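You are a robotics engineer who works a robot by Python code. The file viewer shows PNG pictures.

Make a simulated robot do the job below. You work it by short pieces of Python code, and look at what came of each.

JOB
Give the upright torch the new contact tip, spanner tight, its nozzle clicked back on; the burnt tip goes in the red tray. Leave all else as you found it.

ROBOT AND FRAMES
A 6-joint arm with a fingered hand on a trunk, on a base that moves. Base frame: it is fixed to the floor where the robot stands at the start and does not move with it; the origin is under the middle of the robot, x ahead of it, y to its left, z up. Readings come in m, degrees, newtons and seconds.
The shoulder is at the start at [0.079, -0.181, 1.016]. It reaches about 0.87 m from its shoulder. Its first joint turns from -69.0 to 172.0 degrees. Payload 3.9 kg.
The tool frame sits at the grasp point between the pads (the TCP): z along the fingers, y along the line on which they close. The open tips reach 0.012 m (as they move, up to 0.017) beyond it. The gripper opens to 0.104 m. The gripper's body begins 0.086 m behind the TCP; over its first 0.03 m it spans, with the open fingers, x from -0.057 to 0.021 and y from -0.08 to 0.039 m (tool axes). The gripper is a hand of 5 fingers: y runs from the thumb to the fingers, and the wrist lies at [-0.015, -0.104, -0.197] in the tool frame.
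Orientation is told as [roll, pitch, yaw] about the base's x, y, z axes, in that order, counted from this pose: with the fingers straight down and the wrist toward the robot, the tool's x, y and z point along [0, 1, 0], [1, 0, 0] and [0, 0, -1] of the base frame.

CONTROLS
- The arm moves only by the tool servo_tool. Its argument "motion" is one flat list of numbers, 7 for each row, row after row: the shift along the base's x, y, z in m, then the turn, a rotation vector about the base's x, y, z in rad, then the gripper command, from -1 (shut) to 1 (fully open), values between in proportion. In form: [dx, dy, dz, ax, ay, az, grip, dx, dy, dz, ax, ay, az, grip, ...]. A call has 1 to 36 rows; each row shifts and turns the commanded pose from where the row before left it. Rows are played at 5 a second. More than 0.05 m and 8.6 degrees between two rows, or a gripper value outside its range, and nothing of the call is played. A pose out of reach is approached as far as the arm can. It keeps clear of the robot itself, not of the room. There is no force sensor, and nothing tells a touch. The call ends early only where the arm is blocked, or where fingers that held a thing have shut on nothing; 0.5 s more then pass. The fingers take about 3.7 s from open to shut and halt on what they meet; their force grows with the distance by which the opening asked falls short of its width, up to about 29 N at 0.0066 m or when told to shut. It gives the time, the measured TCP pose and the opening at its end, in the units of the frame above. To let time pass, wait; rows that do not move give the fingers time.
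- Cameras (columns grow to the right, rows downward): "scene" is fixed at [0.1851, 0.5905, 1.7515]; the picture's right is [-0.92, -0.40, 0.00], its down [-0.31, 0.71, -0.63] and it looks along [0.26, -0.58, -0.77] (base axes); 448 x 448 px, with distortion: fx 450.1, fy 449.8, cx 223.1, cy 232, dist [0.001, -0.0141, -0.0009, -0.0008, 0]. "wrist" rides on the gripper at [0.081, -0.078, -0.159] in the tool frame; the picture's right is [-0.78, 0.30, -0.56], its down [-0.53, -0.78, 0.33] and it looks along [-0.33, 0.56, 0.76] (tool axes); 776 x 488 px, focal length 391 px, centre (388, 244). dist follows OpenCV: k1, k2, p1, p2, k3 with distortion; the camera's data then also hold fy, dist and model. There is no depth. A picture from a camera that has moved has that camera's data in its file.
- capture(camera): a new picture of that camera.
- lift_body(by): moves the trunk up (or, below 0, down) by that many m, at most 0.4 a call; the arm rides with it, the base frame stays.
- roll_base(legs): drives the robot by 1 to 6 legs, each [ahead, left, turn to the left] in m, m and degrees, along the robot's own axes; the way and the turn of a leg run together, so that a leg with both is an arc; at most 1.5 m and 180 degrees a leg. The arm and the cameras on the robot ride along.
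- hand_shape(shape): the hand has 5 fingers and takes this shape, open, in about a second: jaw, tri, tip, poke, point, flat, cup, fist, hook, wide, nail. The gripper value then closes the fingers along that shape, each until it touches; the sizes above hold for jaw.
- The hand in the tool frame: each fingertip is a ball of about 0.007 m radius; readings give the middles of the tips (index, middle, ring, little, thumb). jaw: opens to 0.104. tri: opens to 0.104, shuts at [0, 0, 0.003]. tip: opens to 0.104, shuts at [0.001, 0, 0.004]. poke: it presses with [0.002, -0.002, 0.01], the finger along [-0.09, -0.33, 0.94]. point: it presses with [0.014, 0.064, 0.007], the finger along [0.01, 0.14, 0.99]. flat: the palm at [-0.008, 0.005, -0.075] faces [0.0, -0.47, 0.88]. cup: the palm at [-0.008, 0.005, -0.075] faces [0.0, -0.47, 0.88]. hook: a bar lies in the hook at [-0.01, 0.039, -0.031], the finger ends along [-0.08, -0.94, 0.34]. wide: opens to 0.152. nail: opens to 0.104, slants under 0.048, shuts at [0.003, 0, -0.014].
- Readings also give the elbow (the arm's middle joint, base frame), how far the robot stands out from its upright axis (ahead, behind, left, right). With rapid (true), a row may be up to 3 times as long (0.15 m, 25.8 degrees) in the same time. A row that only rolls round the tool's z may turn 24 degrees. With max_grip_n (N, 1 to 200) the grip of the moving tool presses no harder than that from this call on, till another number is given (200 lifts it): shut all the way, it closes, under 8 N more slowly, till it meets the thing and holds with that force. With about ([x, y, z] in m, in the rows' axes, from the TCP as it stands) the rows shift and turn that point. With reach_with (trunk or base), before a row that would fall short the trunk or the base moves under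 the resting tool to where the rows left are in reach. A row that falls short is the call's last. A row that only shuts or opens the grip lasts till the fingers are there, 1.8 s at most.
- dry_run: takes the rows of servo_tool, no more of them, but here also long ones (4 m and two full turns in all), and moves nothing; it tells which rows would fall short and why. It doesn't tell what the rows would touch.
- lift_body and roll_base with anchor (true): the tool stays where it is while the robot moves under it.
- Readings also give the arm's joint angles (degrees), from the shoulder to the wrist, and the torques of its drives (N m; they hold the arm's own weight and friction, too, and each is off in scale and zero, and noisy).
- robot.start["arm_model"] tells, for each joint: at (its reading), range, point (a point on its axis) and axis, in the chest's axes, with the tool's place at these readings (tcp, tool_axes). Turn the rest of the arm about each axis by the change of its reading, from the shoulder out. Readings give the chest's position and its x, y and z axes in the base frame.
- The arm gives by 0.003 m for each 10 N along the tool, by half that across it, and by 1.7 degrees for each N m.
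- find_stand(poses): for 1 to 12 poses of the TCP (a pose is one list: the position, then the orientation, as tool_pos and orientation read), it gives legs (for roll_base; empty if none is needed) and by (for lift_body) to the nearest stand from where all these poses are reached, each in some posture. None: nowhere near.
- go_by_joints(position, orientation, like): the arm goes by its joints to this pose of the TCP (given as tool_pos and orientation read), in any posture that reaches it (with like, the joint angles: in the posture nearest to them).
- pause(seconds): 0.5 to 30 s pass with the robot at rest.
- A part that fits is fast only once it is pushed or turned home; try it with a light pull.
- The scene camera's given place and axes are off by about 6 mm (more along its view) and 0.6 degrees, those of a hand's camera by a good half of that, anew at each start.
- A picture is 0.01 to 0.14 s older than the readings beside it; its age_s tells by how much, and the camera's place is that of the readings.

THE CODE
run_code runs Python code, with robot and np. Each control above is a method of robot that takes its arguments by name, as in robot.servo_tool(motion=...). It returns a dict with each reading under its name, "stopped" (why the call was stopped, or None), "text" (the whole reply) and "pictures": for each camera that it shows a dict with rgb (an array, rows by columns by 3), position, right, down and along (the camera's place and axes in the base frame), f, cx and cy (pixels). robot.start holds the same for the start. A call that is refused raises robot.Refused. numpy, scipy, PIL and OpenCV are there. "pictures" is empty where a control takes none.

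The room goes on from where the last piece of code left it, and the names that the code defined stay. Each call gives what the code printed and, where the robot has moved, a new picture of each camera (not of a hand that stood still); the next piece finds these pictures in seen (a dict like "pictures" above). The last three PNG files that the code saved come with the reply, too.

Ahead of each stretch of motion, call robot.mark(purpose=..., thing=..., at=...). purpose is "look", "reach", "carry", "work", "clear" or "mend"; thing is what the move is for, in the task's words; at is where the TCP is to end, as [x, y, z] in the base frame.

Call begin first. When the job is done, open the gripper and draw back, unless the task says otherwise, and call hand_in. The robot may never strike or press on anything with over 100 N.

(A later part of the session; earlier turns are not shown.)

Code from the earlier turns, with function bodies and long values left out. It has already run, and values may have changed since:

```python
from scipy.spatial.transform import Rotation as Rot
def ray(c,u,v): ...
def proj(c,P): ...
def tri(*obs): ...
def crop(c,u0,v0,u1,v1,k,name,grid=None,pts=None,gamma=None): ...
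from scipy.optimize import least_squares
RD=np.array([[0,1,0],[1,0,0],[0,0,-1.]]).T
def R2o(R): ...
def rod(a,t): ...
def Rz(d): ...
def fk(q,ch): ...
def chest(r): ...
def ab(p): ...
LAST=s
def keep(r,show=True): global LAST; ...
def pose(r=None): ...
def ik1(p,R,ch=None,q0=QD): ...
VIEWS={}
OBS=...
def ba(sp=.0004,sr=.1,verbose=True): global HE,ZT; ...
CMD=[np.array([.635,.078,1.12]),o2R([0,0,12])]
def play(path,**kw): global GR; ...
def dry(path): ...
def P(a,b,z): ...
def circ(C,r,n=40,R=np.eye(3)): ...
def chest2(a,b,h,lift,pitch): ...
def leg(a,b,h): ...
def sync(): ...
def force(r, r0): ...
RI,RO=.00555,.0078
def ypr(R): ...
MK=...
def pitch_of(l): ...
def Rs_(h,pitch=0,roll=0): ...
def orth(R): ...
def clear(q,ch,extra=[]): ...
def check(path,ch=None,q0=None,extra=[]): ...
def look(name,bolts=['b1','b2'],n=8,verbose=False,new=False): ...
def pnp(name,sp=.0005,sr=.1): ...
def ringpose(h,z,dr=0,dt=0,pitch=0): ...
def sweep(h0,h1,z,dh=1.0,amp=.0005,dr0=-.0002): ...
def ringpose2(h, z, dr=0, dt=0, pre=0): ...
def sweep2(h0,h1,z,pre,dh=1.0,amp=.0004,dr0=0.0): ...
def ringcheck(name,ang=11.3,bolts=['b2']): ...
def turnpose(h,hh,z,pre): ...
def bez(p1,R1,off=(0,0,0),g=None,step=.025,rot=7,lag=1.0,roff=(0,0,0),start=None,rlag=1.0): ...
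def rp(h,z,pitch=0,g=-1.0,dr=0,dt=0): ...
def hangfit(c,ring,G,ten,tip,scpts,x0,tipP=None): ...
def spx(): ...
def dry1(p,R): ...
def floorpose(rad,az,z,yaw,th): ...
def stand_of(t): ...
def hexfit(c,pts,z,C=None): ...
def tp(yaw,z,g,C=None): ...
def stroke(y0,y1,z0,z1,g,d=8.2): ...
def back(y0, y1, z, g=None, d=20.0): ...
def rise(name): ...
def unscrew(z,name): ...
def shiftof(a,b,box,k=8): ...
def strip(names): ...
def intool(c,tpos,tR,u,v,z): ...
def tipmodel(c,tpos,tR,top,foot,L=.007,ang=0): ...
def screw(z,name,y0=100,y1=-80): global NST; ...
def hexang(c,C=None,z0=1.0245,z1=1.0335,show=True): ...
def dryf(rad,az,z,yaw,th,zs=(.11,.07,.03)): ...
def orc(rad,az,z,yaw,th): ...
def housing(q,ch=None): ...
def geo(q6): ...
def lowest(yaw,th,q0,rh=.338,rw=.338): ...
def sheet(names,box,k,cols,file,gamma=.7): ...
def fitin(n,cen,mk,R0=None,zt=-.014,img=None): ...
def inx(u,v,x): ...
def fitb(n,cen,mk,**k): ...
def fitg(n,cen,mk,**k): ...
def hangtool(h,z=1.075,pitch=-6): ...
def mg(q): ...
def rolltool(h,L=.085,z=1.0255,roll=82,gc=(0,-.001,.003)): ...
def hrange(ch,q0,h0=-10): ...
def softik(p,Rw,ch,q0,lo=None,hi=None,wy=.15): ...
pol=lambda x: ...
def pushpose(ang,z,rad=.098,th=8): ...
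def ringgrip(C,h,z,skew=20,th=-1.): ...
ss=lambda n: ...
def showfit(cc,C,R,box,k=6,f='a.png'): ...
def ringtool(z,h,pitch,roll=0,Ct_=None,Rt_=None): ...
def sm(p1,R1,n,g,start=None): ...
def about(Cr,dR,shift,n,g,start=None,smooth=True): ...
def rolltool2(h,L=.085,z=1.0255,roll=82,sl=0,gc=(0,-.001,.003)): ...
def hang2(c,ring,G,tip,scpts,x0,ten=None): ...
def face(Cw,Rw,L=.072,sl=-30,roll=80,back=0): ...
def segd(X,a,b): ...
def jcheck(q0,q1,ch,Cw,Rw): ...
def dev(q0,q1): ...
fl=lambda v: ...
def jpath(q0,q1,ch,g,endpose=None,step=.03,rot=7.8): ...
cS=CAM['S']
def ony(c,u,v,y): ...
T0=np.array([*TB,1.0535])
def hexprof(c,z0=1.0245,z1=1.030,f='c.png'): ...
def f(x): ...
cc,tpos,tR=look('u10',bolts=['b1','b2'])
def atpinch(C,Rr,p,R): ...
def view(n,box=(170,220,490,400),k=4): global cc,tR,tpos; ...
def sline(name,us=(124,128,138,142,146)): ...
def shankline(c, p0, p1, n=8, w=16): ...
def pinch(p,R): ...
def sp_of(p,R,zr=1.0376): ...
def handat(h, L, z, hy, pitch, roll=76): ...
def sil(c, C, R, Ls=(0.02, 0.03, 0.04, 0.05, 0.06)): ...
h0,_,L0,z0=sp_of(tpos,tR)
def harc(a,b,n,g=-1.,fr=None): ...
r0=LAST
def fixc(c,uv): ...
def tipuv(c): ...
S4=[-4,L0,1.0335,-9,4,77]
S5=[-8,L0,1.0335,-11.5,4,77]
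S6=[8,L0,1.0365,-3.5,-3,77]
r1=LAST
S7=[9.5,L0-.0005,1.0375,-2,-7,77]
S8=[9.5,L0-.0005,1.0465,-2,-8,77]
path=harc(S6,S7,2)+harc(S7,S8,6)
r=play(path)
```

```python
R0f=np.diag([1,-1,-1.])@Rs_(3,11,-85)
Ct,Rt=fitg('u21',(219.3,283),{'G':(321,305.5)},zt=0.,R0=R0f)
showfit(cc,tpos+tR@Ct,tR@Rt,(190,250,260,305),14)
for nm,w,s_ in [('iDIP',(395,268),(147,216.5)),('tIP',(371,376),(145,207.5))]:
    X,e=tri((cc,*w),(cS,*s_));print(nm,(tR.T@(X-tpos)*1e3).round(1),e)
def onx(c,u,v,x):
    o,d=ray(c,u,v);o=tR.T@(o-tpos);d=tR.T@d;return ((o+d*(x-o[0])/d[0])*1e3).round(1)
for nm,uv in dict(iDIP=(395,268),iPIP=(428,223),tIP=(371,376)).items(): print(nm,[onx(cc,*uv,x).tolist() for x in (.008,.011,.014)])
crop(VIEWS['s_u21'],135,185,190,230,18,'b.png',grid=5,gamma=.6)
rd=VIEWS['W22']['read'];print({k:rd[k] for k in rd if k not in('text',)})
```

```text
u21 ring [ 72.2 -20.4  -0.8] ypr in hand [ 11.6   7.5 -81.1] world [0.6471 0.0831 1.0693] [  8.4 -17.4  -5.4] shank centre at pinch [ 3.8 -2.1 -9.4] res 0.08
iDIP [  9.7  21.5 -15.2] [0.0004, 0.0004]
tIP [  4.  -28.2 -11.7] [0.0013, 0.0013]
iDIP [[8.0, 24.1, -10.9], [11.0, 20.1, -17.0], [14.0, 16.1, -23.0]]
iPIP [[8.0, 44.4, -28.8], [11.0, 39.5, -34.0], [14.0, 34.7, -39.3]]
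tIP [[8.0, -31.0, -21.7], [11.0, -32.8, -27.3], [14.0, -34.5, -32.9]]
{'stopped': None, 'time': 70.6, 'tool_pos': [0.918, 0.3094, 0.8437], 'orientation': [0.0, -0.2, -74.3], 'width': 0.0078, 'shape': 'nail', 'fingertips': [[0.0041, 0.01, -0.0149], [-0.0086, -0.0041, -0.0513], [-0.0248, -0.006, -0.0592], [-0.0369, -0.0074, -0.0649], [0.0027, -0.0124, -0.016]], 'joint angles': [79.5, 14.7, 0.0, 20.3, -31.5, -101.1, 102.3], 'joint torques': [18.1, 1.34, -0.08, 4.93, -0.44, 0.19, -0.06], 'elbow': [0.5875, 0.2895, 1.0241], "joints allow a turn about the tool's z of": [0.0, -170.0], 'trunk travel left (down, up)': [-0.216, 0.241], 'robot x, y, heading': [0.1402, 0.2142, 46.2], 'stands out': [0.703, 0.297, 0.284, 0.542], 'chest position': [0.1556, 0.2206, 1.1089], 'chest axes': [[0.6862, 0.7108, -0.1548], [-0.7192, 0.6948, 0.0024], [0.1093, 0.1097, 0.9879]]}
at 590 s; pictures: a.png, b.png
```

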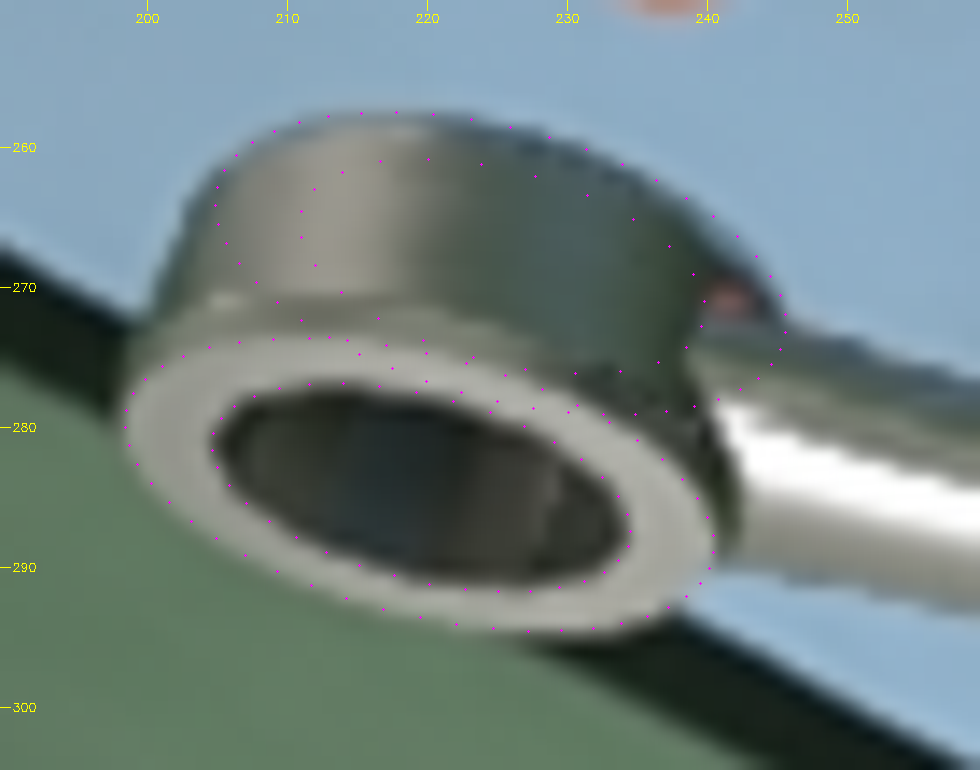

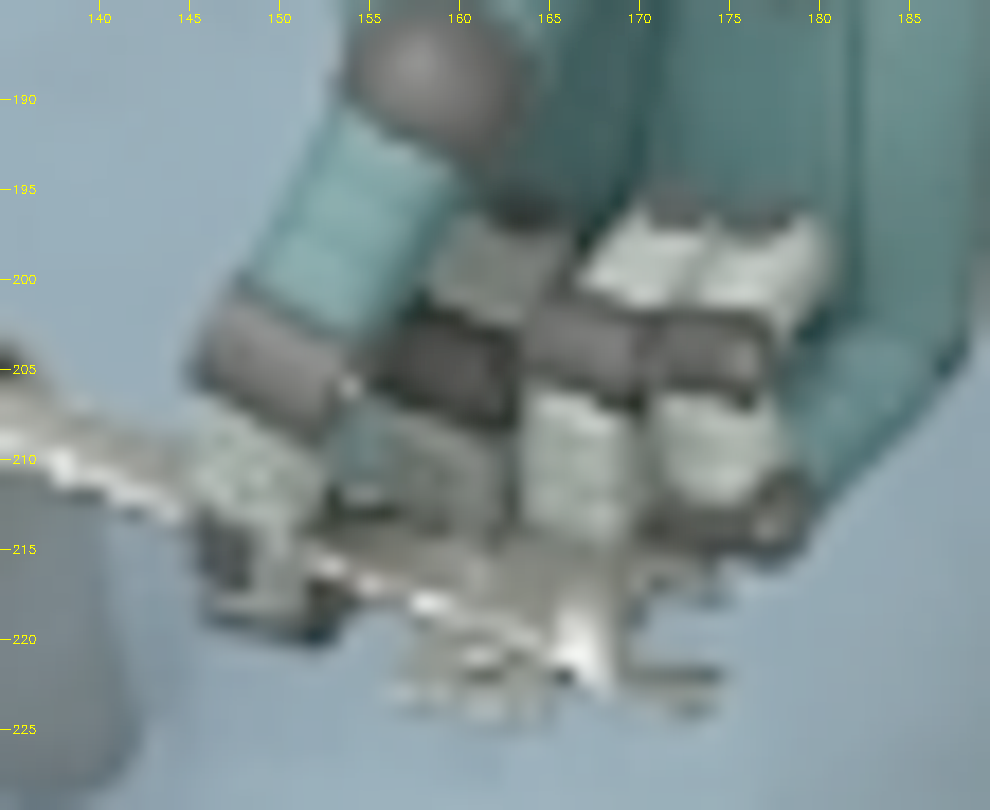

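```python
X,e=tri((cc,219.3,283),(cS,113.7+.3,200.4+.15));print((tR.T@(X-tpos)*1e3).round(1),e)
Cw=tpos+tR@Ct;Rw=tR@Rt
so=np.array([114.7,203.5])-proj(cS,T0)
def f(x):
    C=Cw+x[:3];R=Rs_(x[3],x[4],-5.4)
    a=proj(cS,C+R@[0,.0042,-.0035])+so;b=proj(cS,C+R@[-.1,.0042,-.0035])+so;n=np.array([a[1]-b[1],b[0]-a[0]]);n/=np.linalg.norm(n)
    return np.r_[proj(cc,C)-proj(cc,Cw),proj(cc,C+R@MK['G'])-(321,305.5),proj(cS,C)+so-(113.7,200.4),(np.array([(137.7,209.9),(141,211.3),(152.9,215.9),(158.2,218)])-a)@n]
o=least_squares(f,[0,0,0,8,-17],x_scale=[.001]*3+[1,1]);print(o.x,o.fun.round(1))
Cw2=Cw+o.x[:3];Rw2=Rs_(o.x[3],o.x[4],-5.4);print(atpinch(Cw2,Rw2,tpos,tR))
CtF=tR.T@(Cw2-tpos);RtF=tR.T@Rw2;print(CtF,ypr(np.diag([1,-1,-1.])@RtF))
RING0=np.array([.989,.3216])
def settool(tilt=66,dz=0,shift=(0,0),h=14.6,pitch=1.3):
    Rsp=Rs_(h,pitch,-tilt);R=Rsp@RtF.T
    C=np.array([*(RING0+shift),ZT+.0078*np.sin(np.radians(tilt))+.0073*np.cos(np.radians(tilt))+dz])
    return C-R@CtF,R
ps_,Rs1=settool();print(ab(ps_),R2o(Rs1))
for nm,x,r_ in [('itip',(3,3.5,-15.3),7),('ttip',(2.5,-8,-17),7),('iDIP',(4,21,-17),7.5),('tIP',(2,-32,-25),8.5),('mPIP',(-11,28,-28),8),('rPIP',(-30,24,-36),8),('lPIP',(-44,24,-52),8)]:
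    print(nm,round(((ps_+Rs1@(np.array(x)*1e-3))[2]-ZT)*1e3-r_,1))
```

```text
[ 73.  -19.7   0.3] [0.0005, 0.0005]
[  0.0002   0.001   -0.0005  12.4512 -14.9045] [-0.6 -0.1  0.5  0.1  0.7  0.1 -0.9 -0.6  0.1  0.5]
(array([  3.6,  -3.5, -13.7]), np.float64(0.072))
[ 0.0724 -0.0201  0.0003] [ 10.1  11.8 -80.3]
[0.9609 0.1025 0.8454] [  7.7684  15.9275 -86.1101]
itip 2.5
ttip 7.2
iDIP -1.0
tIP 19.9
mPIP 5.1
rPIP 11.3
lPIP 24.8
at 590 s; pictures: none, as the robot has not moved
```

```python
ps_,Rs1=settool(69)
SN2=[60,10,0,50,-20,-100,95]
res=[]
for a in [.1,.13,.16,.19]:
  for b in [.09,.14,.19,.24]:
    for hd in [12,22,32,42]:
      for lift in [0,-.06,-.12,-.18]:
        c2=chest2(a,b,hd,lift,max(.6,pitch_of(lift)))
        q1,e1=ik1(ps_,Rs1,c2,SN2)
        if e1>.002: continue
        q2,e2=ik1(ps_+[0,0,.1]-.04*Rz(12)[:,0],Rs1,c2,q1)
        if e2>.002: continue
        cl=clear(q1,c2)
        res.append((a,b,hd,lift,q1.round(0).astype(int).tolist(),q2.round(0).astype(int).tolist(),{k:round(v,3) for k,v in cl.items() if k in('torch','board','tray')}))
for x in res: print(x)
```

```text
at 590 s; pictures: none, as the robot has not moved
```

```python
print(chest2(.182,.18,46.2,-.222,pitch_of(-.222))[0],VIEWS['W22']['read']['chest position'])
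c22=chest(VIEWS['W22']['read']);print(ik1(ps_,Rs1,c22,SN2),ik1(ps_,Rs1,c22,VIEWS['W22']['read']['joint angles']))
res=[]
for a in [.12,.15,.182]:
  for b in [.09,.135,.18,.24]:
    for hd in [22,34,46,58]:
      for lift in [-.16,-.22,-.27,-.32]:
        c2=chest2(a,b,hd,lift,max(.6,pitch_of(lift)))
        q1,e1=ik1(ps_,Rs1,c2,SN2)
        if e1>.002: continue
        q2,e2=ik1(ps_+[0,0,.1]-.04*Rz(12)[:,0],Rs1,c2,q1)
        cl=clear(q1,c2)
        res.append((a,b,hd,lift,q1.round(0).astype(int).tolist(),q2.round(0).astype(int).tolist(),float(e2),{k:round(v,3) for k,v in cl.items() if k in('torch','board','tray')}))
for x in res: print(x)
for k in ['W8','W9','W10','W11','W12','W24','W25','W26']:
    rd=VIEWS[k].get('read')
    if rd: print(k,rd['time'],ab(rd['tool_pos']),rd['orientation'],rd['joint angles'],rd['robot x, y, heading'],rd['trunk travel left (down, up)'])
```

```text
[0.1525 0.2248 1.1095] [0.1556, 0.2206, 1.1089]
(array([  69.7,   19.6,    0. ,   43.4,  -16.3, -108.8,  113. ]), np.float64(0.0)) (array([  69.7,   19.6,    0. ,   43.4,  -16.3, -108.8,  113. ]), np.float64(0.0))
(0.12, 0.09, 58, -0.32, [99, 29, 0, 22, -22, -108, 112], [101, 28, 0, 38, -27, -114, 104], 0.2408, {'torch': 0.115, 'tray': 0.044, 'board': 0.043})
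(0.12, 0.135, 58, -0.27, [90, 32, 0, 18, -19, -100, 113], [87, 33, 0, 44, -19, -114, 105], 0.1873, {'torch': 0.131, 'tray': 0.074, 'board': 0.043})
(0.12, 0.135, 58, -0.32, [93, 34, 0, 31, -18, -111, 108], [98, 33, 0, 43, -25, -114, 100], 0.2724, {'torch': 0.132, 'tray': 0.019, 'board': 0.044})
(0.12, 0.18, 58, -0.27, [84, 37, 0, 27, -14, -103, 109], [84, 38, 0, 48, -16, -114, 102], 0.2046, {'torch': 0.146, 'tray': 0.056, 'board': 0.044})
(0.12, 0.18, 58, -0.32, [89, 39, 0, 36, -15, -112, 104], [96, 38, 0, 46, -23, -114, 96], 0.2782, {'torch': 0.147, 'tray': 0.006, 'board': 0.044})
(0.12, 0.24, 46, -0.32, [101, 27, 0, 18, -23, -101, 104], [101, 27, 0, 37, -26, -114, 95], 0.124, {'torch': 0.17, 'tray': 0.053, 'board': 0.044})
(0.12, 0.24, 58, -0.27, [80, 43, 0, 31, -10, -103, 105], [80, 45, 0, 51, -11, -114, 99], 0.1903, {'torch': 0.169, 'tray': 0.048, 'board': 0.044})
(0.12, 0.24, 58, -0.32, [87, 45, 0, 38, -12, -111, 100], [94, 45, 0, 48, -19, -114, 92], 0.2492, {'torch': 0.17, 'tray': 0.002, 'board': 0.044})
(0.15, 0.09, 46, -0.32, [98, 13, 0, 26, -24, -111, 115], [101, 12, 0, 39, -29, -114, 107], 0.2917, {'torch': 0.097, 'tray': 0.034, 'board': 0.043})
(0.15, 0.09, 58, -0.22, [79, 26, 0, 24, -16, -101, 120], [75, 27, 0, 51, -16, -114, 113], 0.2255, {'torch': 0.098, 'tray': 0.084, 'board': 0.044})
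(0.15, 0.09, 58, -0.27, [80, 28, 0, 39, -15, -113, 115], [84, 28, 0, 54, -20, -114, 108], 0.369, {'torch': 0.095, 'tray': 0.026, 'board': 0.044})
(0.15, 0.135, 46, -0.27, [89, 17, 0, 24, -21, -104, 115], [89, 16, 0, 45, -25, -114, 106], 0.2175, {'torch': 0.113, 'tray': 0.062, 'board': 0.044})
(0.15, 0.135, 58, -0.22, [72, 31, 0, 35, -11, -105, 116], [70, 33, 0, 57, -12, -114, 111], 0.2707, {'torch': 0.109, 'tray': 0.062, 'board': 0.044})
(0.15, 0.18, 46, -0.27, [84, 21, 0, 32, -19, -107, 110], [86, 21, 0, 50, -23, -114, 102], 0.2432, {'torch': 0.13, 'tray': 0.043, 'board': 0.043})
(0.15, 0.18, 58, -0.22, [67, 36, 0, 41, -7, -106, 114], [66, 39, 0, 61, -7, -114, 109], 0.2942, {'torch': 0.12, 'tray': 0.051, 'board': 0.044})
(0.15, 0.24, 34, -0.32, [99, 12, 0, 23, -24, -105, 105], [101, 12, 0, 39, -28, -114, 97], 0.1718, {'torch': 0.154, 'tray': 0.04, 'board': 0.044})
(0.15, 0.24, 46, -0.22, [81, 25, 0, 20, -17, -94, 110], [75, 27, 0, 50, -16, -114, 103], 0.0999, {'torch': 0.158, 'tray': 0.091, 'board': 0.043})
(0.15, 0.24, 46, -0.27, [81, 27, 0, 38, -16, -108, 105], [83, 28, 0, 54, -20, -114, 98], 0.2451, {'torch': 0.152, 'tray': 0.028, 'board': 0.043})
(0.15, 0.24, 58, -0.16, [66, 38, 0, 20, -8, -88, 113], [52, 44, 0, 59, 3, -114, 113], 0.0761, {'torch': 0.163, 'tray': 0.119, 'board': 0.044})
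(0.15, 0.24, 58, -0.22, [61, 43, 0, 45, 0, -106, 111], [61, 47, 0, 65, 3, -114, 109], 0.288, {'torch': 0.137, 'tray': 0.044, 'board': 0.044})
(0.182, 0.09, 34, -0.32, [100, -2, 0, 22, -26, -110, 118], [102, -4, 0, 36, -30, -114, 110], 0.2915, {'torch': 0.081, 'tray': 0.046, 'board': 0.043})
(0.182, 0.09, 46, -0.22, [80, 11, 0, 23, -21, -102, 122], [78, 10, 0, 49, -24, -114, 113], 0.2133, {'torch': 0.085, 'tray': 0.084, 'board': 0.044})
(0.182, 0.09, 46, -0.27, [82, 12, 0, 40, -22, -114, 116], [86, 11, 0, 53, -28, -114, 108], 0.3735, {'torch': 0.086, 'tray': 0.025, 'board': 0.044})
(0.182, 0.09, 58, -0.16, [66, 24, 0, 28, -13, -98, 124], [60, 26, 0, 58, -12, -114, 119], 0.206, {'torch': 0.083, 'tray': 0.102, 'board': 0.043})
(0.182, 0.09, 58, -0.22, [65, 27, 0, 48, -10, -114, 120], [68, 27, 0, 65, -15, -114, 113], 0.4334, {'torch': 0.074, 'tray': 0.036, 'board': 0.043})
(0.182, 0.135, 34, -0.27, [91, 2, 0, 21, -25, -104, 117], [90, 0, 0, 43, -29, -114, 108], 0.2076, {'torch': 0.1, 'tray': 0.068, 'board': 0.043})
(0.182, 0.135, 46, -0.22, [74, 15, 0, 35, -19, -106, 117], [74, 15, 0, 56, -22, -114, 109], 0.2611, {'torch': 0.101, 'tray': 0.059, 'board': 0.044})
(0.182, 0.135, 58, -0.16, [58, 29, 0, 38, -8, -102, 121], [55, 32, 0, 64, -6, -114, 118], 0.2533, {'torch': 0.092, 'tray': 0.081, 'board': 0.044})
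(0.182, 0.18, 34, -0.27, [86, 6, 0, 32, -24, -107, 111], [88, 5, 0, 49, -29, -114, 103], 0.2395, {'torch': 0.12, 'tray': 0.044, 'board': 0.043})
(0.182, 0.18, 46, -0.22, [70, 20, 0, 42, -16, -108, 113], [71, 20, 0, 61, -19, -114, 106], 0.2904, {'torch': 0.116, 'tray': 0.044, 'board': 0.044})
(0.182, 0.18, 58, -0.16, [53, 34, 0, 45, -3, -104, 119], [50, 38, 0, 70, 1, -114, 118], 0.2768, {'torch': 0.101, 'tray': 0.071, 'board': 0.044})
(0.182, 0.24, 22, -0.32, [101, -3, 0, 20, -26, -104, 108], [102, -4, 0, 37, -30, -114, 99], 0.1735, {'torch': 0.141, 'tray': 0.049, 'board': 0.044})
(0.182, 0.24, 34, -0.22, [81, 10, 0, 22, -22, -96, 112], [77, 11, 0, 50, -24, -114, 102], 0.0921, {'torch': 0.146, 'tray': 0.087, 'board': 0.044})
(0.182, 0.24, 34, -0.27, [82, 11, 0, 39, -22, -108, 106], [85, 11, 0, 54, -26, -114, 97], 0.2514, {'torch': 0.145, 'tray': 0.025, 'board': 0.044})
(0.182, 0.24, 46, -0.16, [66, 24, 0, 26, -14, -92, 114], [59, 26, 0, 58, -12, -114, 108], 0.0808, {'torch': 0.147, 'tray': 0.104, 'board': 0.044})
(0.182, 0.24, 46, -0.22, [66, 26, 0, 47, -11, -108, 109], [68, 28, 0, 65, -14, -114, 103], 0.3025, {'torch': 0.134, 'tray': 0.032, 'board': 0.043})
(0.182, 0.24, 58, -0.16, [47, 41, 0, 50, 4, -104, 117], [42, 48, 0, 75, 14, -114, 120], 0.2564, {'torch': 0.113, 'tray': 0.068, 'board': 0.044})
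W8 24.3 [ 0.6687 -0.1672  0.9633] [0.3, -0.1, 25.1] [35.9, 17.1, 0.0, 73.8, 25.8, -74.8, -17.3] [0.0215, 0.1735, 12.2] [-0.438, 0.019]
W9 26.0 [ 0.6699 -0.1675  0.8969] [0.3, -0.1, 25.1] [34.6, 15.6, 0.0, 64.1, 26.1, -64.6, -21.6] [0.0215, 0.1735, 12.2] [-0.438, 0.019]
W10 28.6 [ 0.669  -0.1687  0.9598] [0.3, 0.0, 25.1] [35.7, 17.1, 0.0, 73.4, 25.9, -74.3, -17.5] [0.0215, 0.1735, 12.2] [-0.438, 0.019]
W11 33.9 [0.9208 0.1729 1.149 ] [0.0, 0.1, -11.1] [55.2, 12.2, 0.0, 69.5, -20.3, -98.7, 40.7] [0.1402, 0.2142, 46.2] [-0.438, 0.019]
W12 40.0 [0.9544 0.1188 0.9327] [0.0, 0.0, -50.1] [68.8, 15.5, 0.0, 51.2, -30.7, -105.7, 72.0] [0.1402, 0.2142, 46.2] [-0.238, 0.219]
W24 74.3 [0.9227 0.1188 0.8567] [-0.2, -0.1, -60.8] [61.8, 14.4, 0.0, 58.2, -30.9, -112.4, 83.0] [0.1402, 0.2142, 46.2] [-0.216, 0.241]
W25 77.7 [0.9231 0.1189 1.0764] [0.2, 0.0, -60.8] [61.8, 12.4, 0.0, 39.4, -32.0, -103.2, 88.8] [0.1402, 0.2142, 46.2] [-0.438, 0.019]
W26 82.9 [ 0.5966 -0.0172  1.0961] [7.9, 73.4, -97.5] [14.3, 53.6, 0.0, 110.6, 77.1, -83.1, 149.4] [-0.0097, 0.2021, 24.1] [-0.438, 0.02]
at 590 s; pictures: none, as the robot has not moved
```

```python
ch=chest(LAST);qn=np.array(LAST['joint angles'],float)
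x0,y0,h0_=LAST['robot x, y, heading'];A0=ab(np.array([x0,y0,0]));print(A0,leg(.182,.18,46.2))
def arc_ch(t,lg):
    th=lg[2]*t;d=Rz(h0_+th/2)@np.array([lg[0]*t,lg[1]*t,0])*np.sinc(th/360);A=ab(np.array([x0,y0,0])+d)
    return chest2(A[0],A[1],h0_+th,0,.6)
lg=leg(.182,.18,46.2)
def slerp(Ra,Rb,t): return Rot.from_rotvec(Rot.from_matrix(Rb@Ra.T).as_rotvec()*t).as_matrix()@Ra
for (a,b,z) in [(.6,-.02,1.11),(.64,0,1.11),(.68,.02,1.11)]:
  for t_ in [0,.4]:
    Rm_=slerp(CMD[1],Rs1,t_);q=qn;o=[]
    for t in np.linspace(0,1,5):
        q,e=ik1(P(a,b,z),Rm_,arc_ch(t,lg),q);o.append((q.round(0).astype(int).tolist(),float(e)))
    print((a,b,z),t_,o[0],o[2],o[4],sep='\n    ')
cE=arc_ch(1,lg)
for dz in [.2,.22,.24,.26]: print(dz,*ik1(ps_+[0,0,dz],Rs1,cE,SN2))
```

```text
[-0.0239  0.092   0.    ] [0.2260188570715317, 0.023941353347832137, 34.2]
(0.6, -0.02, 1.11)
    0
    ([45, 6, 0, 82, 46, -104, 118], 0.0)
    ([-17, 95, 0, 124, 102, -33, 143], 0.0113)
    ([-60, 104, 0, 79, 163, -61, 50], 0.8177)
(0.6, -0.02, 1.11)
    0.4
    ([53, -6, 0, 76, 10, -114, 111], 0.0294)
    ([20, 41, 0, 127, 58, -114, 151], 0.0522)
    ([-11, 108, 0, 143, 89, -75, 171], 0.6881)
(0.64, 0, 1.11)
    0
    ([52, 3, 0, 68, 42, -99, 114], 0.0)
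    ([10, 54, 0, 117, 80, -76, 144], 0.0)
    ([-39, 105, 0, 98, 163, -36, 84], 0.7583)
(0.64, 0, 1.11)
    0.4
    ([60, -8, 0, 60, 9, -107, 111], 0.0)
    ([29, 27, 0, 117, 45, -114, 141], 0.2269)
    ([2, 78, 0, 139, 81, -99, 171], 0.6102)
(0.68, 0.02, 1.11)
    0
    ([63, 0, 0, 48, 39, -91, 108], 0.0)
    ([22, 40, 0, 108, 70, -88, 140], 0.0)
    ([-21, 88, 0, 99, 130, -43, 110], 0.5884)
(0.68, 0.02, 1.11)
    0.4
    ([72, -8, 0, 37, 9, -94, 111], 0.0002)
    ([37, 19, 0, 105, 33, -114, 132], 0.2297)
    ([2, 77, 0, 134, 79, -93, 171], 0.4881)
0.2 [ 84.3  17.8   0.    3.  -22.9 -83.9 121.5] 0.7088
0.22 [ 90.2  17.4   0.    3.  -24.3 -78.8 122.4] 0.0412
0.24 [ 86.2  17.9   0.    3.  -23.3 -87.6 119.7] 0.5096
0.26 [  70.4   18.     0.    31.6  -18.6 -104.9  112.3] 0.0233
at 590 s; pictures: none, as the robot has not moved
```

```python
for z,dx,dy in [(1.11,0,0),(1.13,.02,-.04),(1.13,.03,-.1),(1.15,.03,-.1)]:
    pu=CMD[0]+P(dx,dy,0);pu[2]=z;Ru=Rz(-8)@CMD[1]
    qu,e=ik1(pu,Ru,ch,qn);cl=[clear(qu,arc_ch(t,lg)) for t in np.linspace(0,1,21)]
    print(z,dx,dy,qu,e,{k:round(min(c[k] for c in cl),3) for k in cl[0]},ab(fk(qu,cE)[0]))
cL=chest2(.182,.18,46.2,-.2,pitch_of(-.2));cL2=chest2(.182,.18,46.2,-.1,.6)
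print(ik1(ps_,Rs1,cL,SN2),ik1(ps_+[0,0,.02],Rs1,cL,SN2))
for a in [.9,.92,.94]:
  for (yw,ro,pi) in [(-65,10,-8),(-75,12,-10),(-86,13,-9),(-75,25,-10)]:
    R=Rs_(yw+90,pi)@Rz(-90)@rod([0,1,0],np.radians(ro))@RD
    print(a,yw,ro,pi,*[(lambda x:(x[0].round(0).astype(int).tolist(),float(x[1])))(ik1(P(a,.105,z),R,c_,SN2)) for z,c_ in ((1.08,cE),(.98,cL2),(.88,cL))])
```

```text
1.11 0 0 [  39.     7.7    0.    91.8   44.1 -102.7  126.6] 0.0 {'torch': 0.026, 'block': 0.141, 'noz': 0.173, 'tray': 0.166, 'table': 0.185, 'wall': 0.281, 'board': 0.211} [0.76   0.4166 1.1041]
1.13 0.02 -0.04 [  44.6   12.9    0.    84.6   48.8 -102.3  124.5] 0.0 {'torch': 0.014, 'block': 0.149, 'noz': 0.167, 'tray': 0.187, 'table': 0.212, 'wall': 0.241, 'board': 0.182} [0.7995 0.395  1.1243]
1.13 0.03 -0.1 [  48.3   19.7    0.    75.8   54.2 -100.7  118.9] 0.0 {'torch': 0.025, 'block': 0.148, 'noz': 0.15, 'tray': 0.212, 'table': 0.222, 'wall': 0.181, 'board': 0.138} [0.8415 0.3511 1.1252]
1.15 0.03 -0.1 [  49.9   19.9    0.    76.6   54.6 -102.6  120.5] 0.0 {'torch': 0.041, 'block': 0.166, 'noz': 0.168, 'tray': 0.219, 'table': 0.24, 'wall': 0.181, 'board': 0.147} [0.8413 0.3511 1.144 ]
(array([  69.2,   19.6,    0. ,   36.6,  -16. , -103.2,  114.7]), np.float64(0.0001)) (array([  70.5,   19.8,    0. ,   37.9,  -16.5, -105.5,  113.6]), np.float64(0.0001))
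0.9 -65 10 -8 ([51, 18, 0, 64, -17, -111, 92], 0.0) ([51, 18, 0, 64, -17, -111, 92], 0.0) ([52, 21, 0, 76, -14, -114, 92], 0.0671)
0.9 -75 12 -10 ([52, 18, 0, 63, -16, -113, 102], 0.0) ([52, 18, 0, 63, -16, -113, 102], 0.0) ([53, 21, 0, 74, -14, -114, 102], 0.1163)
0.9 -86 13 -9 ([55, 18, 0, 56, -16, -114, 112], 0.0228) ([55, 18, 0, 56, -16, -114, 112], 0.0228) ([56, 20, 0, 69, -14, -114, 111], 0.1873)
0.9 -75 25 -10 ([48, 25, 0, 70, 3, -114, 106], 0.0) ([48, 25, 0, 70, 3, -114, 106], 0.0) ([49, 28, 0, 82, 8, -114, 108], 0.1374)
0.92 -65 10 -8 ([55, 18, 0, 56, -18, -106, 92], 0.0) ([55, 18, 0, 56, -18, -106, 92], 0.0) ([55, 21, 0, 69, -15, -113, 91], 0.0)
0.92 -75 12 -10 ([56, 18, 0, 54, -17, -108, 103], 0.0) ([56, 18, 0, 54, -17, -108, 103], 0.0) ([56, 21, 0, 68, -14, -114, 101], 0.0261)
0.92 -86 13 -9 ([60, 18, 0, 47, -17, -110, 113], 0.0) ([60, 18, 0, 47, -17, -110, 113], 0.0) ([60, 20, 0, 62, -15, -114, 111], 0.0869)
0.92 -75 25 -10 ([53, 24, 0, 62, 1, -110, 104], 0.0) ([53, 24, 0, 62, 1, -110, 104], 0.0) ([53, 28, 0, 74, 6, -114, 106], 0.0522)
0.94 -65 10 -8 ([60, 18, 0, 46, -18, -101, 93], 0.0) ([60, 18, 0, 46, -18, -101, 93], 0.0) ([59, 21, 0, 61, -16, -109, 91], 0.0)
0.94 -75 12 -10 ([61, 18, 0, 44, -18, -103, 103], 0.0) ([61, 18, 0, 44, -18, -103, 103], 0.0) ([60, 21, 0, 60, -15, -111, 101], 0.0)
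0.94 -86 13 -9 ([67, 18, 0, 34, -19, -103, 114], 0.0002) ([67, 18, 0, 34, -19, -103, 114], 0.0002) ([64, 20, 0, 53, -16, -113, 111], 0.0)
0.94 -75 25 -10 ([58, 24, 0, 53, -1, -105, 102], 0.0) ([58, 24, 0, 53, -1, -105, 102], 0.0) ([57, 27, 0, 67, 4, -112, 104], 0.0)
at 590 s; pictures: none, as the robot has not moved
```

```python
pu=CMD[0]+P(.045,-.06,0);pu[2]=1.16;Ru=Rz(-8)@CMD[1]
qu,e=ik1(pu,Ru,ch,qn);cl=[clear(qu,arc_ch(t,lg)) for t in np.linspace(0,1,31)];mn={k:round(min(c[k] for c in cl),3) for k in cl[0]};print(qu,e,mn)
path=bez(pu,Ru,off=[-.008,.01,.012],g=-1.,step=.02);check(path)
robot.mark(purpose='carry',thing='spanner back to its place',at=fl(ps_))
if mn['torch']>.035:
    play(path)
    r=keep(robot.roll_base(legs=[leg(.18,.18,46.2)]));sync();print(r['robot x, y, heading'],r['fingertips'])
```

```text
[  52.4   14.1    0.    75.4   49.1 -102.8  121.9] 0.0 {'torch': 0.044, 'block': 0.176, 'noz': 0.182, 'tray': 0.223, 'table': 0.249, 'wall': 0.221, 'board': 0.168}
rows 9 ik 0.0 margin [105.  32.  61. 115.  12.  50.] {'torch': 0.045, 'block': 0.132, 'noz': 0.135, 'tray': 0.229, 'table': 0.154, 'wall': 0.217, 'board': 0.291}
stopped: None | t 592.5 pos [0.6344, 0.0302, 1.1601] ori [35.0, 76.6, -65.1] w 0.0 q [52.3, 14.1, 0.0, 75.8, 49.6, -103.2, 121.9]
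   off cmd mm [-0.2 -1.6  0.1] deg [0.38 0.14 0.8 ]
stopped: None | t 594.8 pos [0.7241, 0.5468, 1.1615] ori [35.6, 76.6, -30.4] w 0.0 q [52.1, 14.3, 0.0, 76.2, 49.8, -103.3, 122.0]
[0.1358, 0.2069, 46.6] [[0.0031, 0.0034, -0.0148], [-0.0098, -0.002, -0.0589], [-0.0253, -0.0042, -0.0663], [-0.0367, -0.006, -0.0708], [0.0022, -0.0083, -0.0171]]
at 595 s; pictures: scene, wrist
```

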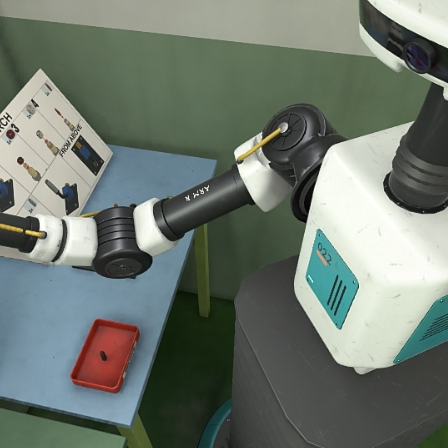

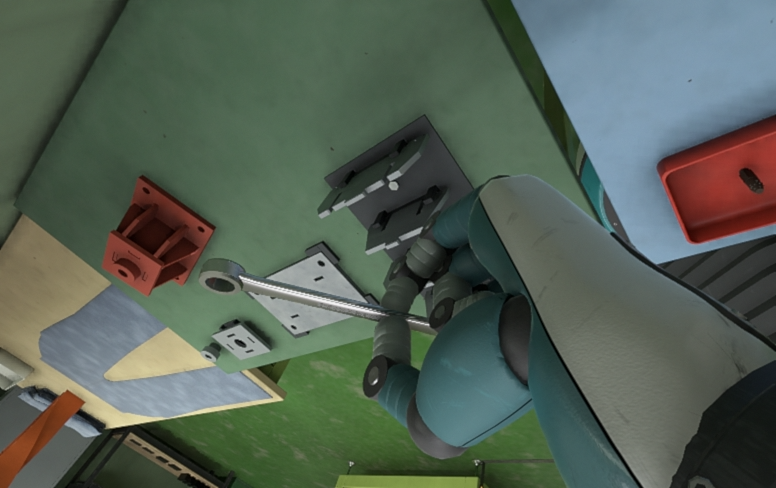

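```python
ch=chest(LAST);qn=np.array(LAST['joint angles'],float)
pa=P(.938,.106,1.085)
qa,e=ik1(pa,Rs1,ch,SN2);print(qa,e)
x0,y0,h0_=LAST['robot x, y, heading'];A0=ab(np.array([x0,y0,0]));print(A0)
for l in [-.18,-.2]:
    cL=chest2(A0[0],A0[1]-.004,h0_,l,pitch_of(l));q,e=ik1(pa+[0,0,l],Rs1,cL,SN2);print(l,q,e,{k:round(v,3) for k,v in clear(q,cL).items()},ik1(ps_,Rs1,cL,SN2))
path=jpath(qn,qa,ch,-1.,endpose=(pa,Rs1),step=.025,rot=6);check(path)
for p,R,g in path[::3]: print(ab(p))
dry(path)
```

```text
[ 72.8  16.9   0.   22.1 -20.  -99.5 116.7] 0.0
[0.1758 0.1741 0.    ]
-0.18 [  67.9   18.6    0.    43.6  -17.1 -110.6  113.6] 0.0 {'torch': 0.114, 'block': 0.126, 'noz': 0.244, 'tray': 0.092, 'table': 0.043, 'wall': 0.545, 'board': 0.048} (array([ 74.5,  18.3,   0. ,  19.4, -18.1, -93.2, 118.3]), np.float64(0.0001))
-0.2 [  67.6   19.1    0.    47.6  -16.5 -112.7  113. ] 0.0 {'torch': 0.113, 'block': 0.125, 'noz': 0.233, 'tray': 0.061, 'table': 0.023, 'wall': 0.547, 'board': 0.048} (array([  72.2,   19.1,    0. ,   31. ,  -16.9, -100.7,  115.8]), np.float64(0.0))
rows 16 ik 0.0 margin [ 97.  38.  20. 118.  12.  50.] {'torch': 0.159, 'block': 0.22, 'noz': 0.322, 'tray': 0.23, 'table': 0.208, 'wall': 0.535, 'board': 0.065}
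[0.84  0.372 1.15 ]
[0.8848 0.3275 1.1189]
[0.9152 0.2746 1.0949]
[0.9326 0.2173 1.0806]
[0.9391 0.1599 1.0772]
[0.938 0.106 1.085]
every row is in reach
fingertips at the last pose, as now bent (base frame): [[0.898, 0.295, 1.097], [0.879, 0.29, 1.139], [0.862, 0.29, 1.144], [0.85, 0.29, 1.148], [0.895, 0.307, 1.101]]
at 595 s; pictures: scene, wrist
```

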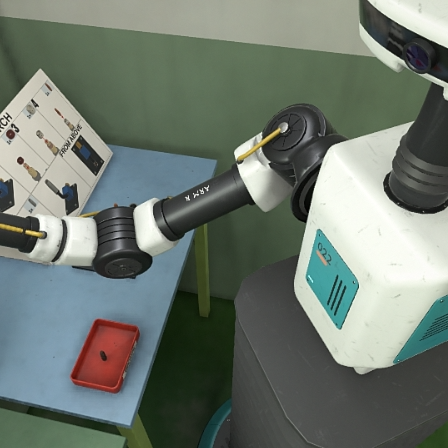

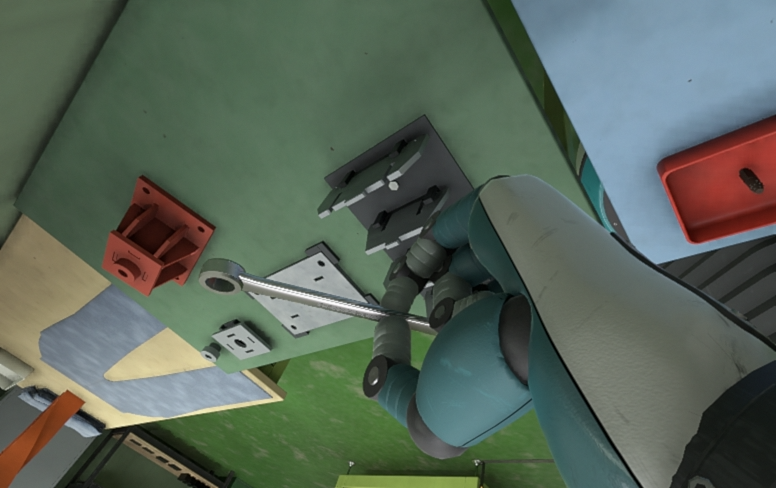

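```python
pa=P(.938,.111,1.085);qa,e=ik1(pa,Rs1,ch,SN2)
path=jpath(qn,qa,ch,-1.,endpose=(pa,Rs1),step=.025,rot=6)
r=play(path)
if not r['stopped']:
    r=keep(robot.lift_body(by=-.195));sync();print(r['trunk travel left (down, up)'],r['fingertips'])
cc,tpos,tR=look('v1',bolts=[]);print(len(OBS['v1']),ab(tpos))
crop(cc,170,220,490,400,4,'a.png',grid=10)
```

```text
stopped: None | t 599.4 pos [0.894, 0.3077, 1.0829] ori [8.0, 12.7, -85.9] w 0.0 q [73.3, 15.9, 0.0, 21.4, -20.7, -99.7, 117.5]
   off cmd mm [-0.4  4.1 -2.1] deg [-0.3   0.31  0.07]
stopped: None | t 602.4 pos [0.8933, 0.3064, 0.8919] ori [8.1, 12.8, -85.8] w 0.0 q [68.3, 17.9, 0.0, 46.1, -17.9, -112.3, 113.2]
[-0.245, 0.212] [[0.0044, 0.0037, -0.0141], [-0.0098, -0.002, -0.0589], [-0.0253, -0.0042, -0.0663], [-0.0367, -0.006, -0.0708], [0.0017, -0.0067, -0.016]]
v1 4 res 0.99 tool-cmd [ 1.   2.  -0.7]
4 [0.9389 0.1157 0.8912]
at 602 s; pictures: scene, wrist, a.png
```

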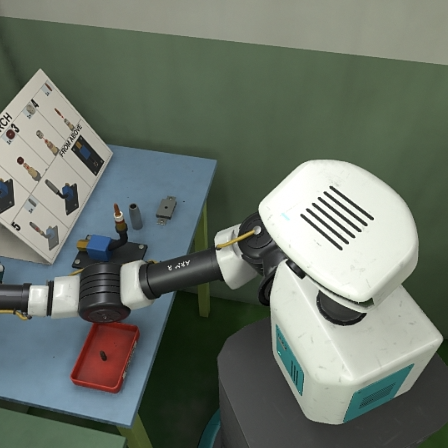

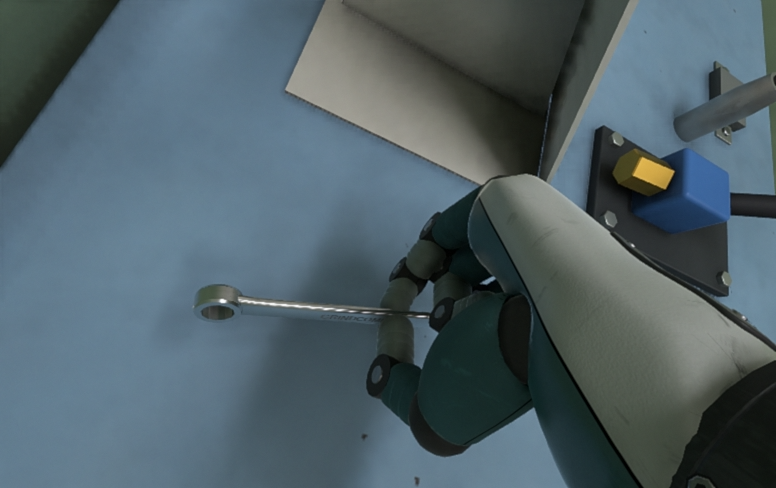

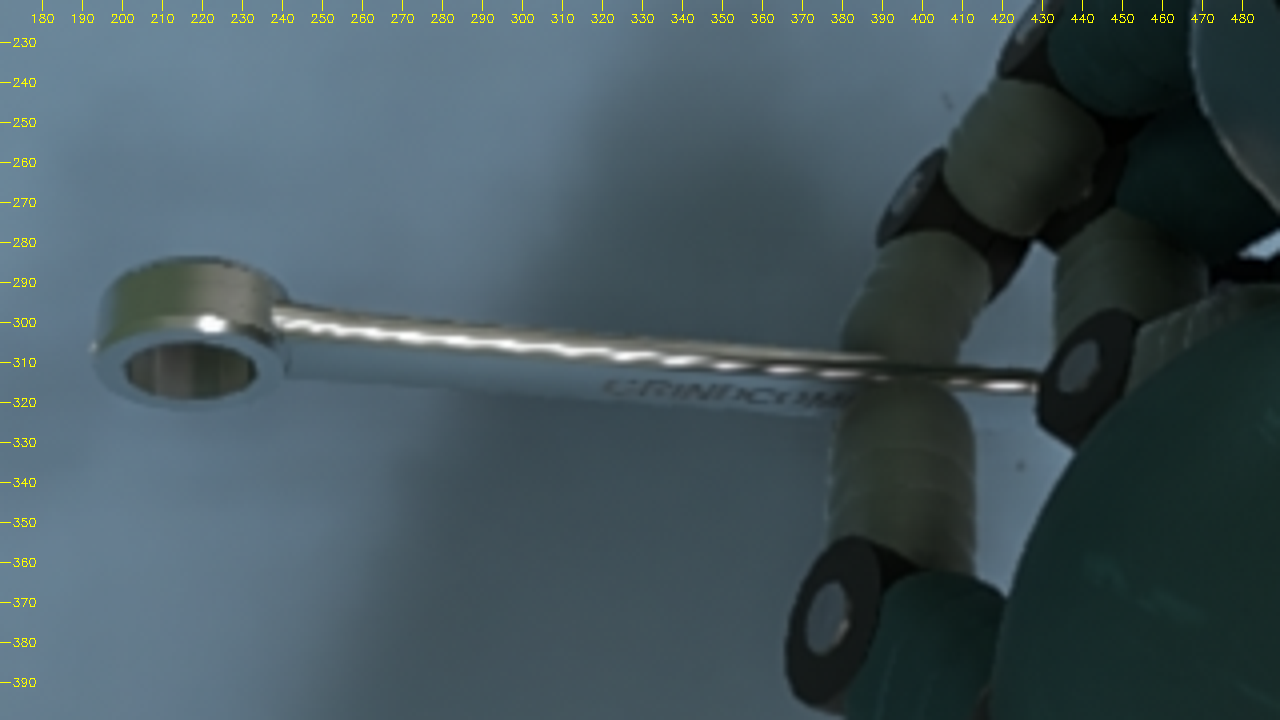

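```python
R0f=np.diag([1,-1,-1.])@Rs_(20,11,-81)
def clickfit(c,outer,inner,mk,C,R,bottom=[]):
    def dist(pts,curve): return [np.linalg.norm(curve-p,axis=1).min() for p in np.array(pts)]
    def f(x):
        C2=C+x[:3];R2=Rot.from_rotvec(x[3:]).as_matrix()@R
        return np.r_[dist(outer,proj(c,circ(C2,RO,2000,R2))),dist(inner,proj(c,circ(C2,RI,2000,R2))),np.ravel([(proj(c,C2+R2@MK[m])-uv) for m,uv in mk.items()]),(atpinch(C2,R2,tpos,tR)[0][2]*0)]
    o=least_squares(f,np.zeros(6),x_scale=[.001]*3+[.02]*3,diff_step=None);return C+o.x[:3],Rot.from_rotvec(o.x[3:]).as_matrix()@R,o.fun
# ring centre, letter G, and the shank passing through the pinch at 72 mm
def fitP(c,ring,G,roll=-81,zp=-.0137):
    def g(x):
        Rt_=np.diag([1,-1,-1.])@Rs_(x[3],x[4],roll);return x[:3],Rt_
    def f(x):
        Ct_,Rt_=g(x);X=Ct_+Rt_@[-.072,0,-.0042]
        return np.r_[proj(c,tpos+tR@Ct_)-ring,proj(c,tpos+tR@(Ct_+Rt_@MK['G']))-G,(X-[.0036,-.0025,zp])/[.0005,.001,.001]]
    o=least_squares(f,[*CtF,18,11],x_scale=[.001]*3+[1,1]);print(o.x,o.fun.round(1));return g(o.x)
Cf,Rf=fitP(cc,(216.7,311.5),(325,316.3))
Ct,Rt=fitg('v1',(216.7,311.5),{'G':(325,316.3)},zt=0.,R0=R0f)
showfit(cc,tpos+tR@Cf,tR@Rf,(185,275,255,330),14)
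```

```text
[ 0.0689 -0.0333 -0.0125 21.6542  1.3352] [-0.1  0.1  0.2 -0.3 -0.1 -0.4  0.2]
v1 ring [ 67.9 -31.3  -5.4] ypr in hand [ 21.    5.3 -74.5] world [0.9587 0.3395 0.9123] [ 24.2  -6.8 -65.4] shank centre at pinch [  4.4  -2.5 -10.7] res 0.31
at 602 s; pictures: a.png
```

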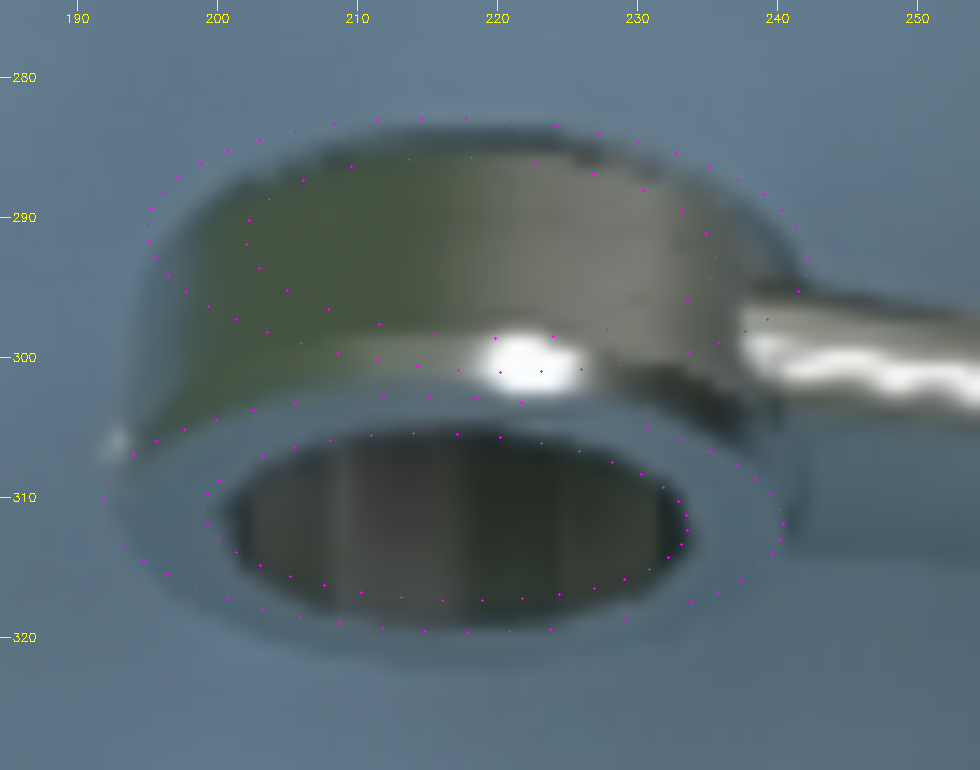

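```python
CtF=np.array([.0682,-.0319,-.0075]);RtF=np.diag([1,-1,-1.])@Rs_(21.2,5,-76)
ch=chest(LAST)
PTS=[('itip',(4,3.5,-14.7),7),('ttip',(2,-7.3,-16.5),7),('iDIP',(4,21,-17),7.5),('tIP',(2,-32,-25),8.5),('mPIP',(-11,28,-28),8),('rPIP',(-30,24,-36),8)]
for tilt,h,sh in [(66,14.6,(0,.006)),(66,17,(-.006,.006)),(70,17,(-.006,.006)),(63,17,(-.006,.006))]:
    ps_,Rs1=settool(tilt,0,P(*sh,0)[:2],h)
    print(ab(ps_),R2o(Rs1),*ik1(ps_,Rs1,ch,LAST['joint angles']),[(nm,round(((ps_+Rs1@(np.array(x)*1e-3))[2]-ZT)*1e3-r_,1).item()) for nm,x,r_ in PTS])
for k in ['W13','W14','W15','W16','W17','W18','W19','W20','W21','W22']:
    rd=VIEWS[k]['read'];print(k,rd['tool_pos'],rd['width'],rd['fingertips'][0],rd['fingertips'][4],force(rd,VIEWS['W23']['read']))
```

```text
[0.96  0.109 0.847] [ -0.2244  10.6444 -97.1721] [ 86.4  17.7   0.    3.  -17.9 -97.4 123. ] 0.171 [('itip', 3.9), ('ttip', 7.7), ('iDIP', 2.4), ('tIP', 19.1), ('mPIP', 11.5), ('rPIP', 20.2)]
[0.9543 0.1059 0.847 ] [ -0.2244  10.6444 -94.7721] [  70.6   18.4    0.    33.8  -14.5 -111.4  116.9] 0.0931 [('itip', 3.9), ('ttip', 7.7), ('iDIP', 2.4), ('tIP', 19.1), ('mPIP', 11.5), ('rPIP', 20.2)]
[0.9544 0.1049 0.8469] [  1.2658   6.9263 -94.4536] [  70.3   17.3    0.    33.3  -18.5 -111.2  117.5] 0.0988 [('itip', 4.3), ('ttip', 7.3), ('iDIP', 4.0), ('tIP', 17.3), ('mPIP', 13.2), ('rPIP', 21.2)]
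[0.9542 0.1067 0.847 ] [ -1.3693  13.4268 -95.079 ] [  70.2   19.4    0.    35.5  -11.3 -111.5  116.9] 0.0888 [('itip', 3.5), ('ttip', 7.8), ('iDIP', 1.2), ('tIP', 20.3), ('mPIP', 10.1), ('rPIP', 19.3)]
W13 [0.9074, 0.2993, 0.8497] 0.0216 [0.0037, 0.0186, -0.0131] [0.0021, -0.0185, -0.0151] [ 0.1 -0.4  0.1]
W14 [0.9083, 0.2983, 0.8431] 0.0072 [0.003, 0.01, -0.0138] [0.0025, -0.0127, -0.015] [ 0.6 -0.9  4.4]
W15 [0.9085, 0.3001, 0.8537] 0.0059 [0.0028, 0.0087, -0.0131] [0.0025, -0.0127, -0.015] [-1.1  0.5  0.2]
W16 [0.9097, 0.2997, 0.8785] 0.0916 [0.0076, 0.0579, 0.0024] [0.0017, -0.0567, 0.0019] [-0.3 -0.4 -0. ]
W17 [0.9115, 0.303, 0.8615] 0.0192 [0.0094, 0.0153, 0.0034] [0.0, -0.0168, 0.0033] [-0.1 -0.9  3.8]
W18 [0.9132, 0.302, 0.8625] 0.0 [0.0083, 0.0018, 0.0035] [0.0003, -0.0082, 0.0035] [-0.6 -0.   7.7]
W19 [0.912, 0.302, 0.8753] 0.0 [0.0079, -0.0002, 0.0024] [-0.0003, -0.007, 0.0026] [-0.7  0.   0.3]
W20 [0.9104, 0.3008, 0.8804] 0.0948 [0.0007, 0.0561, 0.0031] [0.0001, -0.058, 0.0023] [-0.1 -0.8 -0.2]
W21 [0.9126, 0.306, 0.856] 0.021 [0.0029, 0.0179, -0.012] [0.003, -0.0194, -0.0148] [-0.9 -0.3  0.7]
W22 [0.918, 0.3094, 0.8437] 0.0078 [0.0041, 0.01, -0.0149] [0.0027, -0.0124, -0.016] [-0.8 -1.7  5.3]
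at 602 s; pictures: none, as the robot has not moved
```

```python
cL=chest2(A0[0],A0[1]-.004,h0_,-.195,pitch_of(-.195));print(cL[0]-ch[0],np.degrees(Rot.from_matrix(cL[1]@ch[1].T).as_rotvec()))
for dl in [0,-.025]:
  c2=chest2(A0[0],A0[1]-.004,h0_,-.195+dl,pitch_of(-.195+dl));c2=(c2[0]-cL[0]+ch[0],c2[1]@cL[1].T@ch[1])
  for h in [16,19,22]:
    for sa in [-.005,-.012,-.02]:
        ps_,Rs1=settool(66,.003,P(sa,.008,0)[:2],h)
        q,e=ik1(ps_,Rs1,c2,[75,18,0,25,-17,-100,120]);print(dl,h,sa,ab(ps_),q,e,round(clear(q,c2)['tray'],3))
```

```text
[ 0.0007 -0.0055 -0.0024] [-0.1615 -0.0764  0.3313]
0 16 -0.005 [0.9551 0.1092 0.85  ] [  72.1   18.     0.    31.6  -14.6 -111.3  118. ] 0.1029 0.085
0 16 -0.012 [0.9481 0.1092 0.85  ] [  70.6   18.3    0.    34.4  -14.3 -111.6  119. ] 0.0541 0.079
0 16 -0.02 [0.9401 0.1092 0.85  ] [  81.9   17.7    0.    11.9  -17.2 -102.3  121.7] 0.0969 0.127
0 19 -0.005 [0.9556 0.1053 0.85  ] [  72.    18.3    0.    31.6  -15.1 -110.1  115. ] 0.0898 0.085
0 19 -0.012 [0.9486 0.1053 0.85  ] [ 83.9  18.4   0.    7.9 -18.5 -97.9 119.8] 0.3076 0.136
0 19 -0.02 [0.9406 0.1053 0.85  ] [ 92.5  18.4   0.    3.  -20.9 -94.2 121.9] 0.7459 0.187
0 22 -0.005 [0.9563 0.1015 0.85  ] [ 95.5  18.3   0.    3.  -22.4 -85.2 119.9] 0.0577 0.206
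0 22 -0.012 [0.9493 0.1015 0.85  ] [ 91.4  18.8   0.    3.  -21.3 -92.6 118.7] 0.6855 0.18
0 22 -0.02 [0.9413 0.1015 0.85  ] [  74.1   18.6    0.    26.9  -16.4 -107.   113.7] 0.0143 0.093
-0.025 16 -0.005 [0.9551 0.1092 0.85  ] [ 93.7  18.7   0.    3.  -20.3 -97.8 122.9] 0.5316 0.155
-0.025 16 -0.012 [0.9481 0.1092 0.85  ] [  86.4   18.5    0.    12.   -18.2 -104.   120.8] 0.1749 0.118
-0.025 16 -0.02 [0.9401 0.1092 0.85  ] [  86.1   18.4    0.    12.3  -18.2 -104.7  121. ] 0.0 0.116
-0.025 19 -0.005 [0.9556 0.1053 0.85  ] [ 96.3  19.1   0.    3.  -21.7 -96.  120.4] 0.7049 0.172
-0.025 19 -0.012 [0.9486 0.1053 0.85  ] [ 94.1  18.6   0.    3.  -20.9 -95.4 120.2] 0.0182 0.158
-0.025 19 -0.02 [0.9406 0.1053 0.85  ] [  81.8   18.9    0.    20.6  -17.8 -107.5  116.7] 0.0 0.097
-0.025 22 -0.005 [0.9563 0.1015 0.85  ] [ 93.1  18.9   0.    3.  -21.3 -94.8 116.5] 0.0336 0.152
-0.025 22 -0.012 [0.9493 0.1015 0.85  ] [ 89.1  19.1   0.    6.1 -20.2 -98.9 115.7] 0.0009 0.129
-0.025 22 -0.02 [0.9413 0.1015 0.85  ] [  79.3   19.3    0.    25.2  -17.7 -108.5  113.1] 0.0 0.087
at 602 s; pictures: none, as the robot has not moved
```

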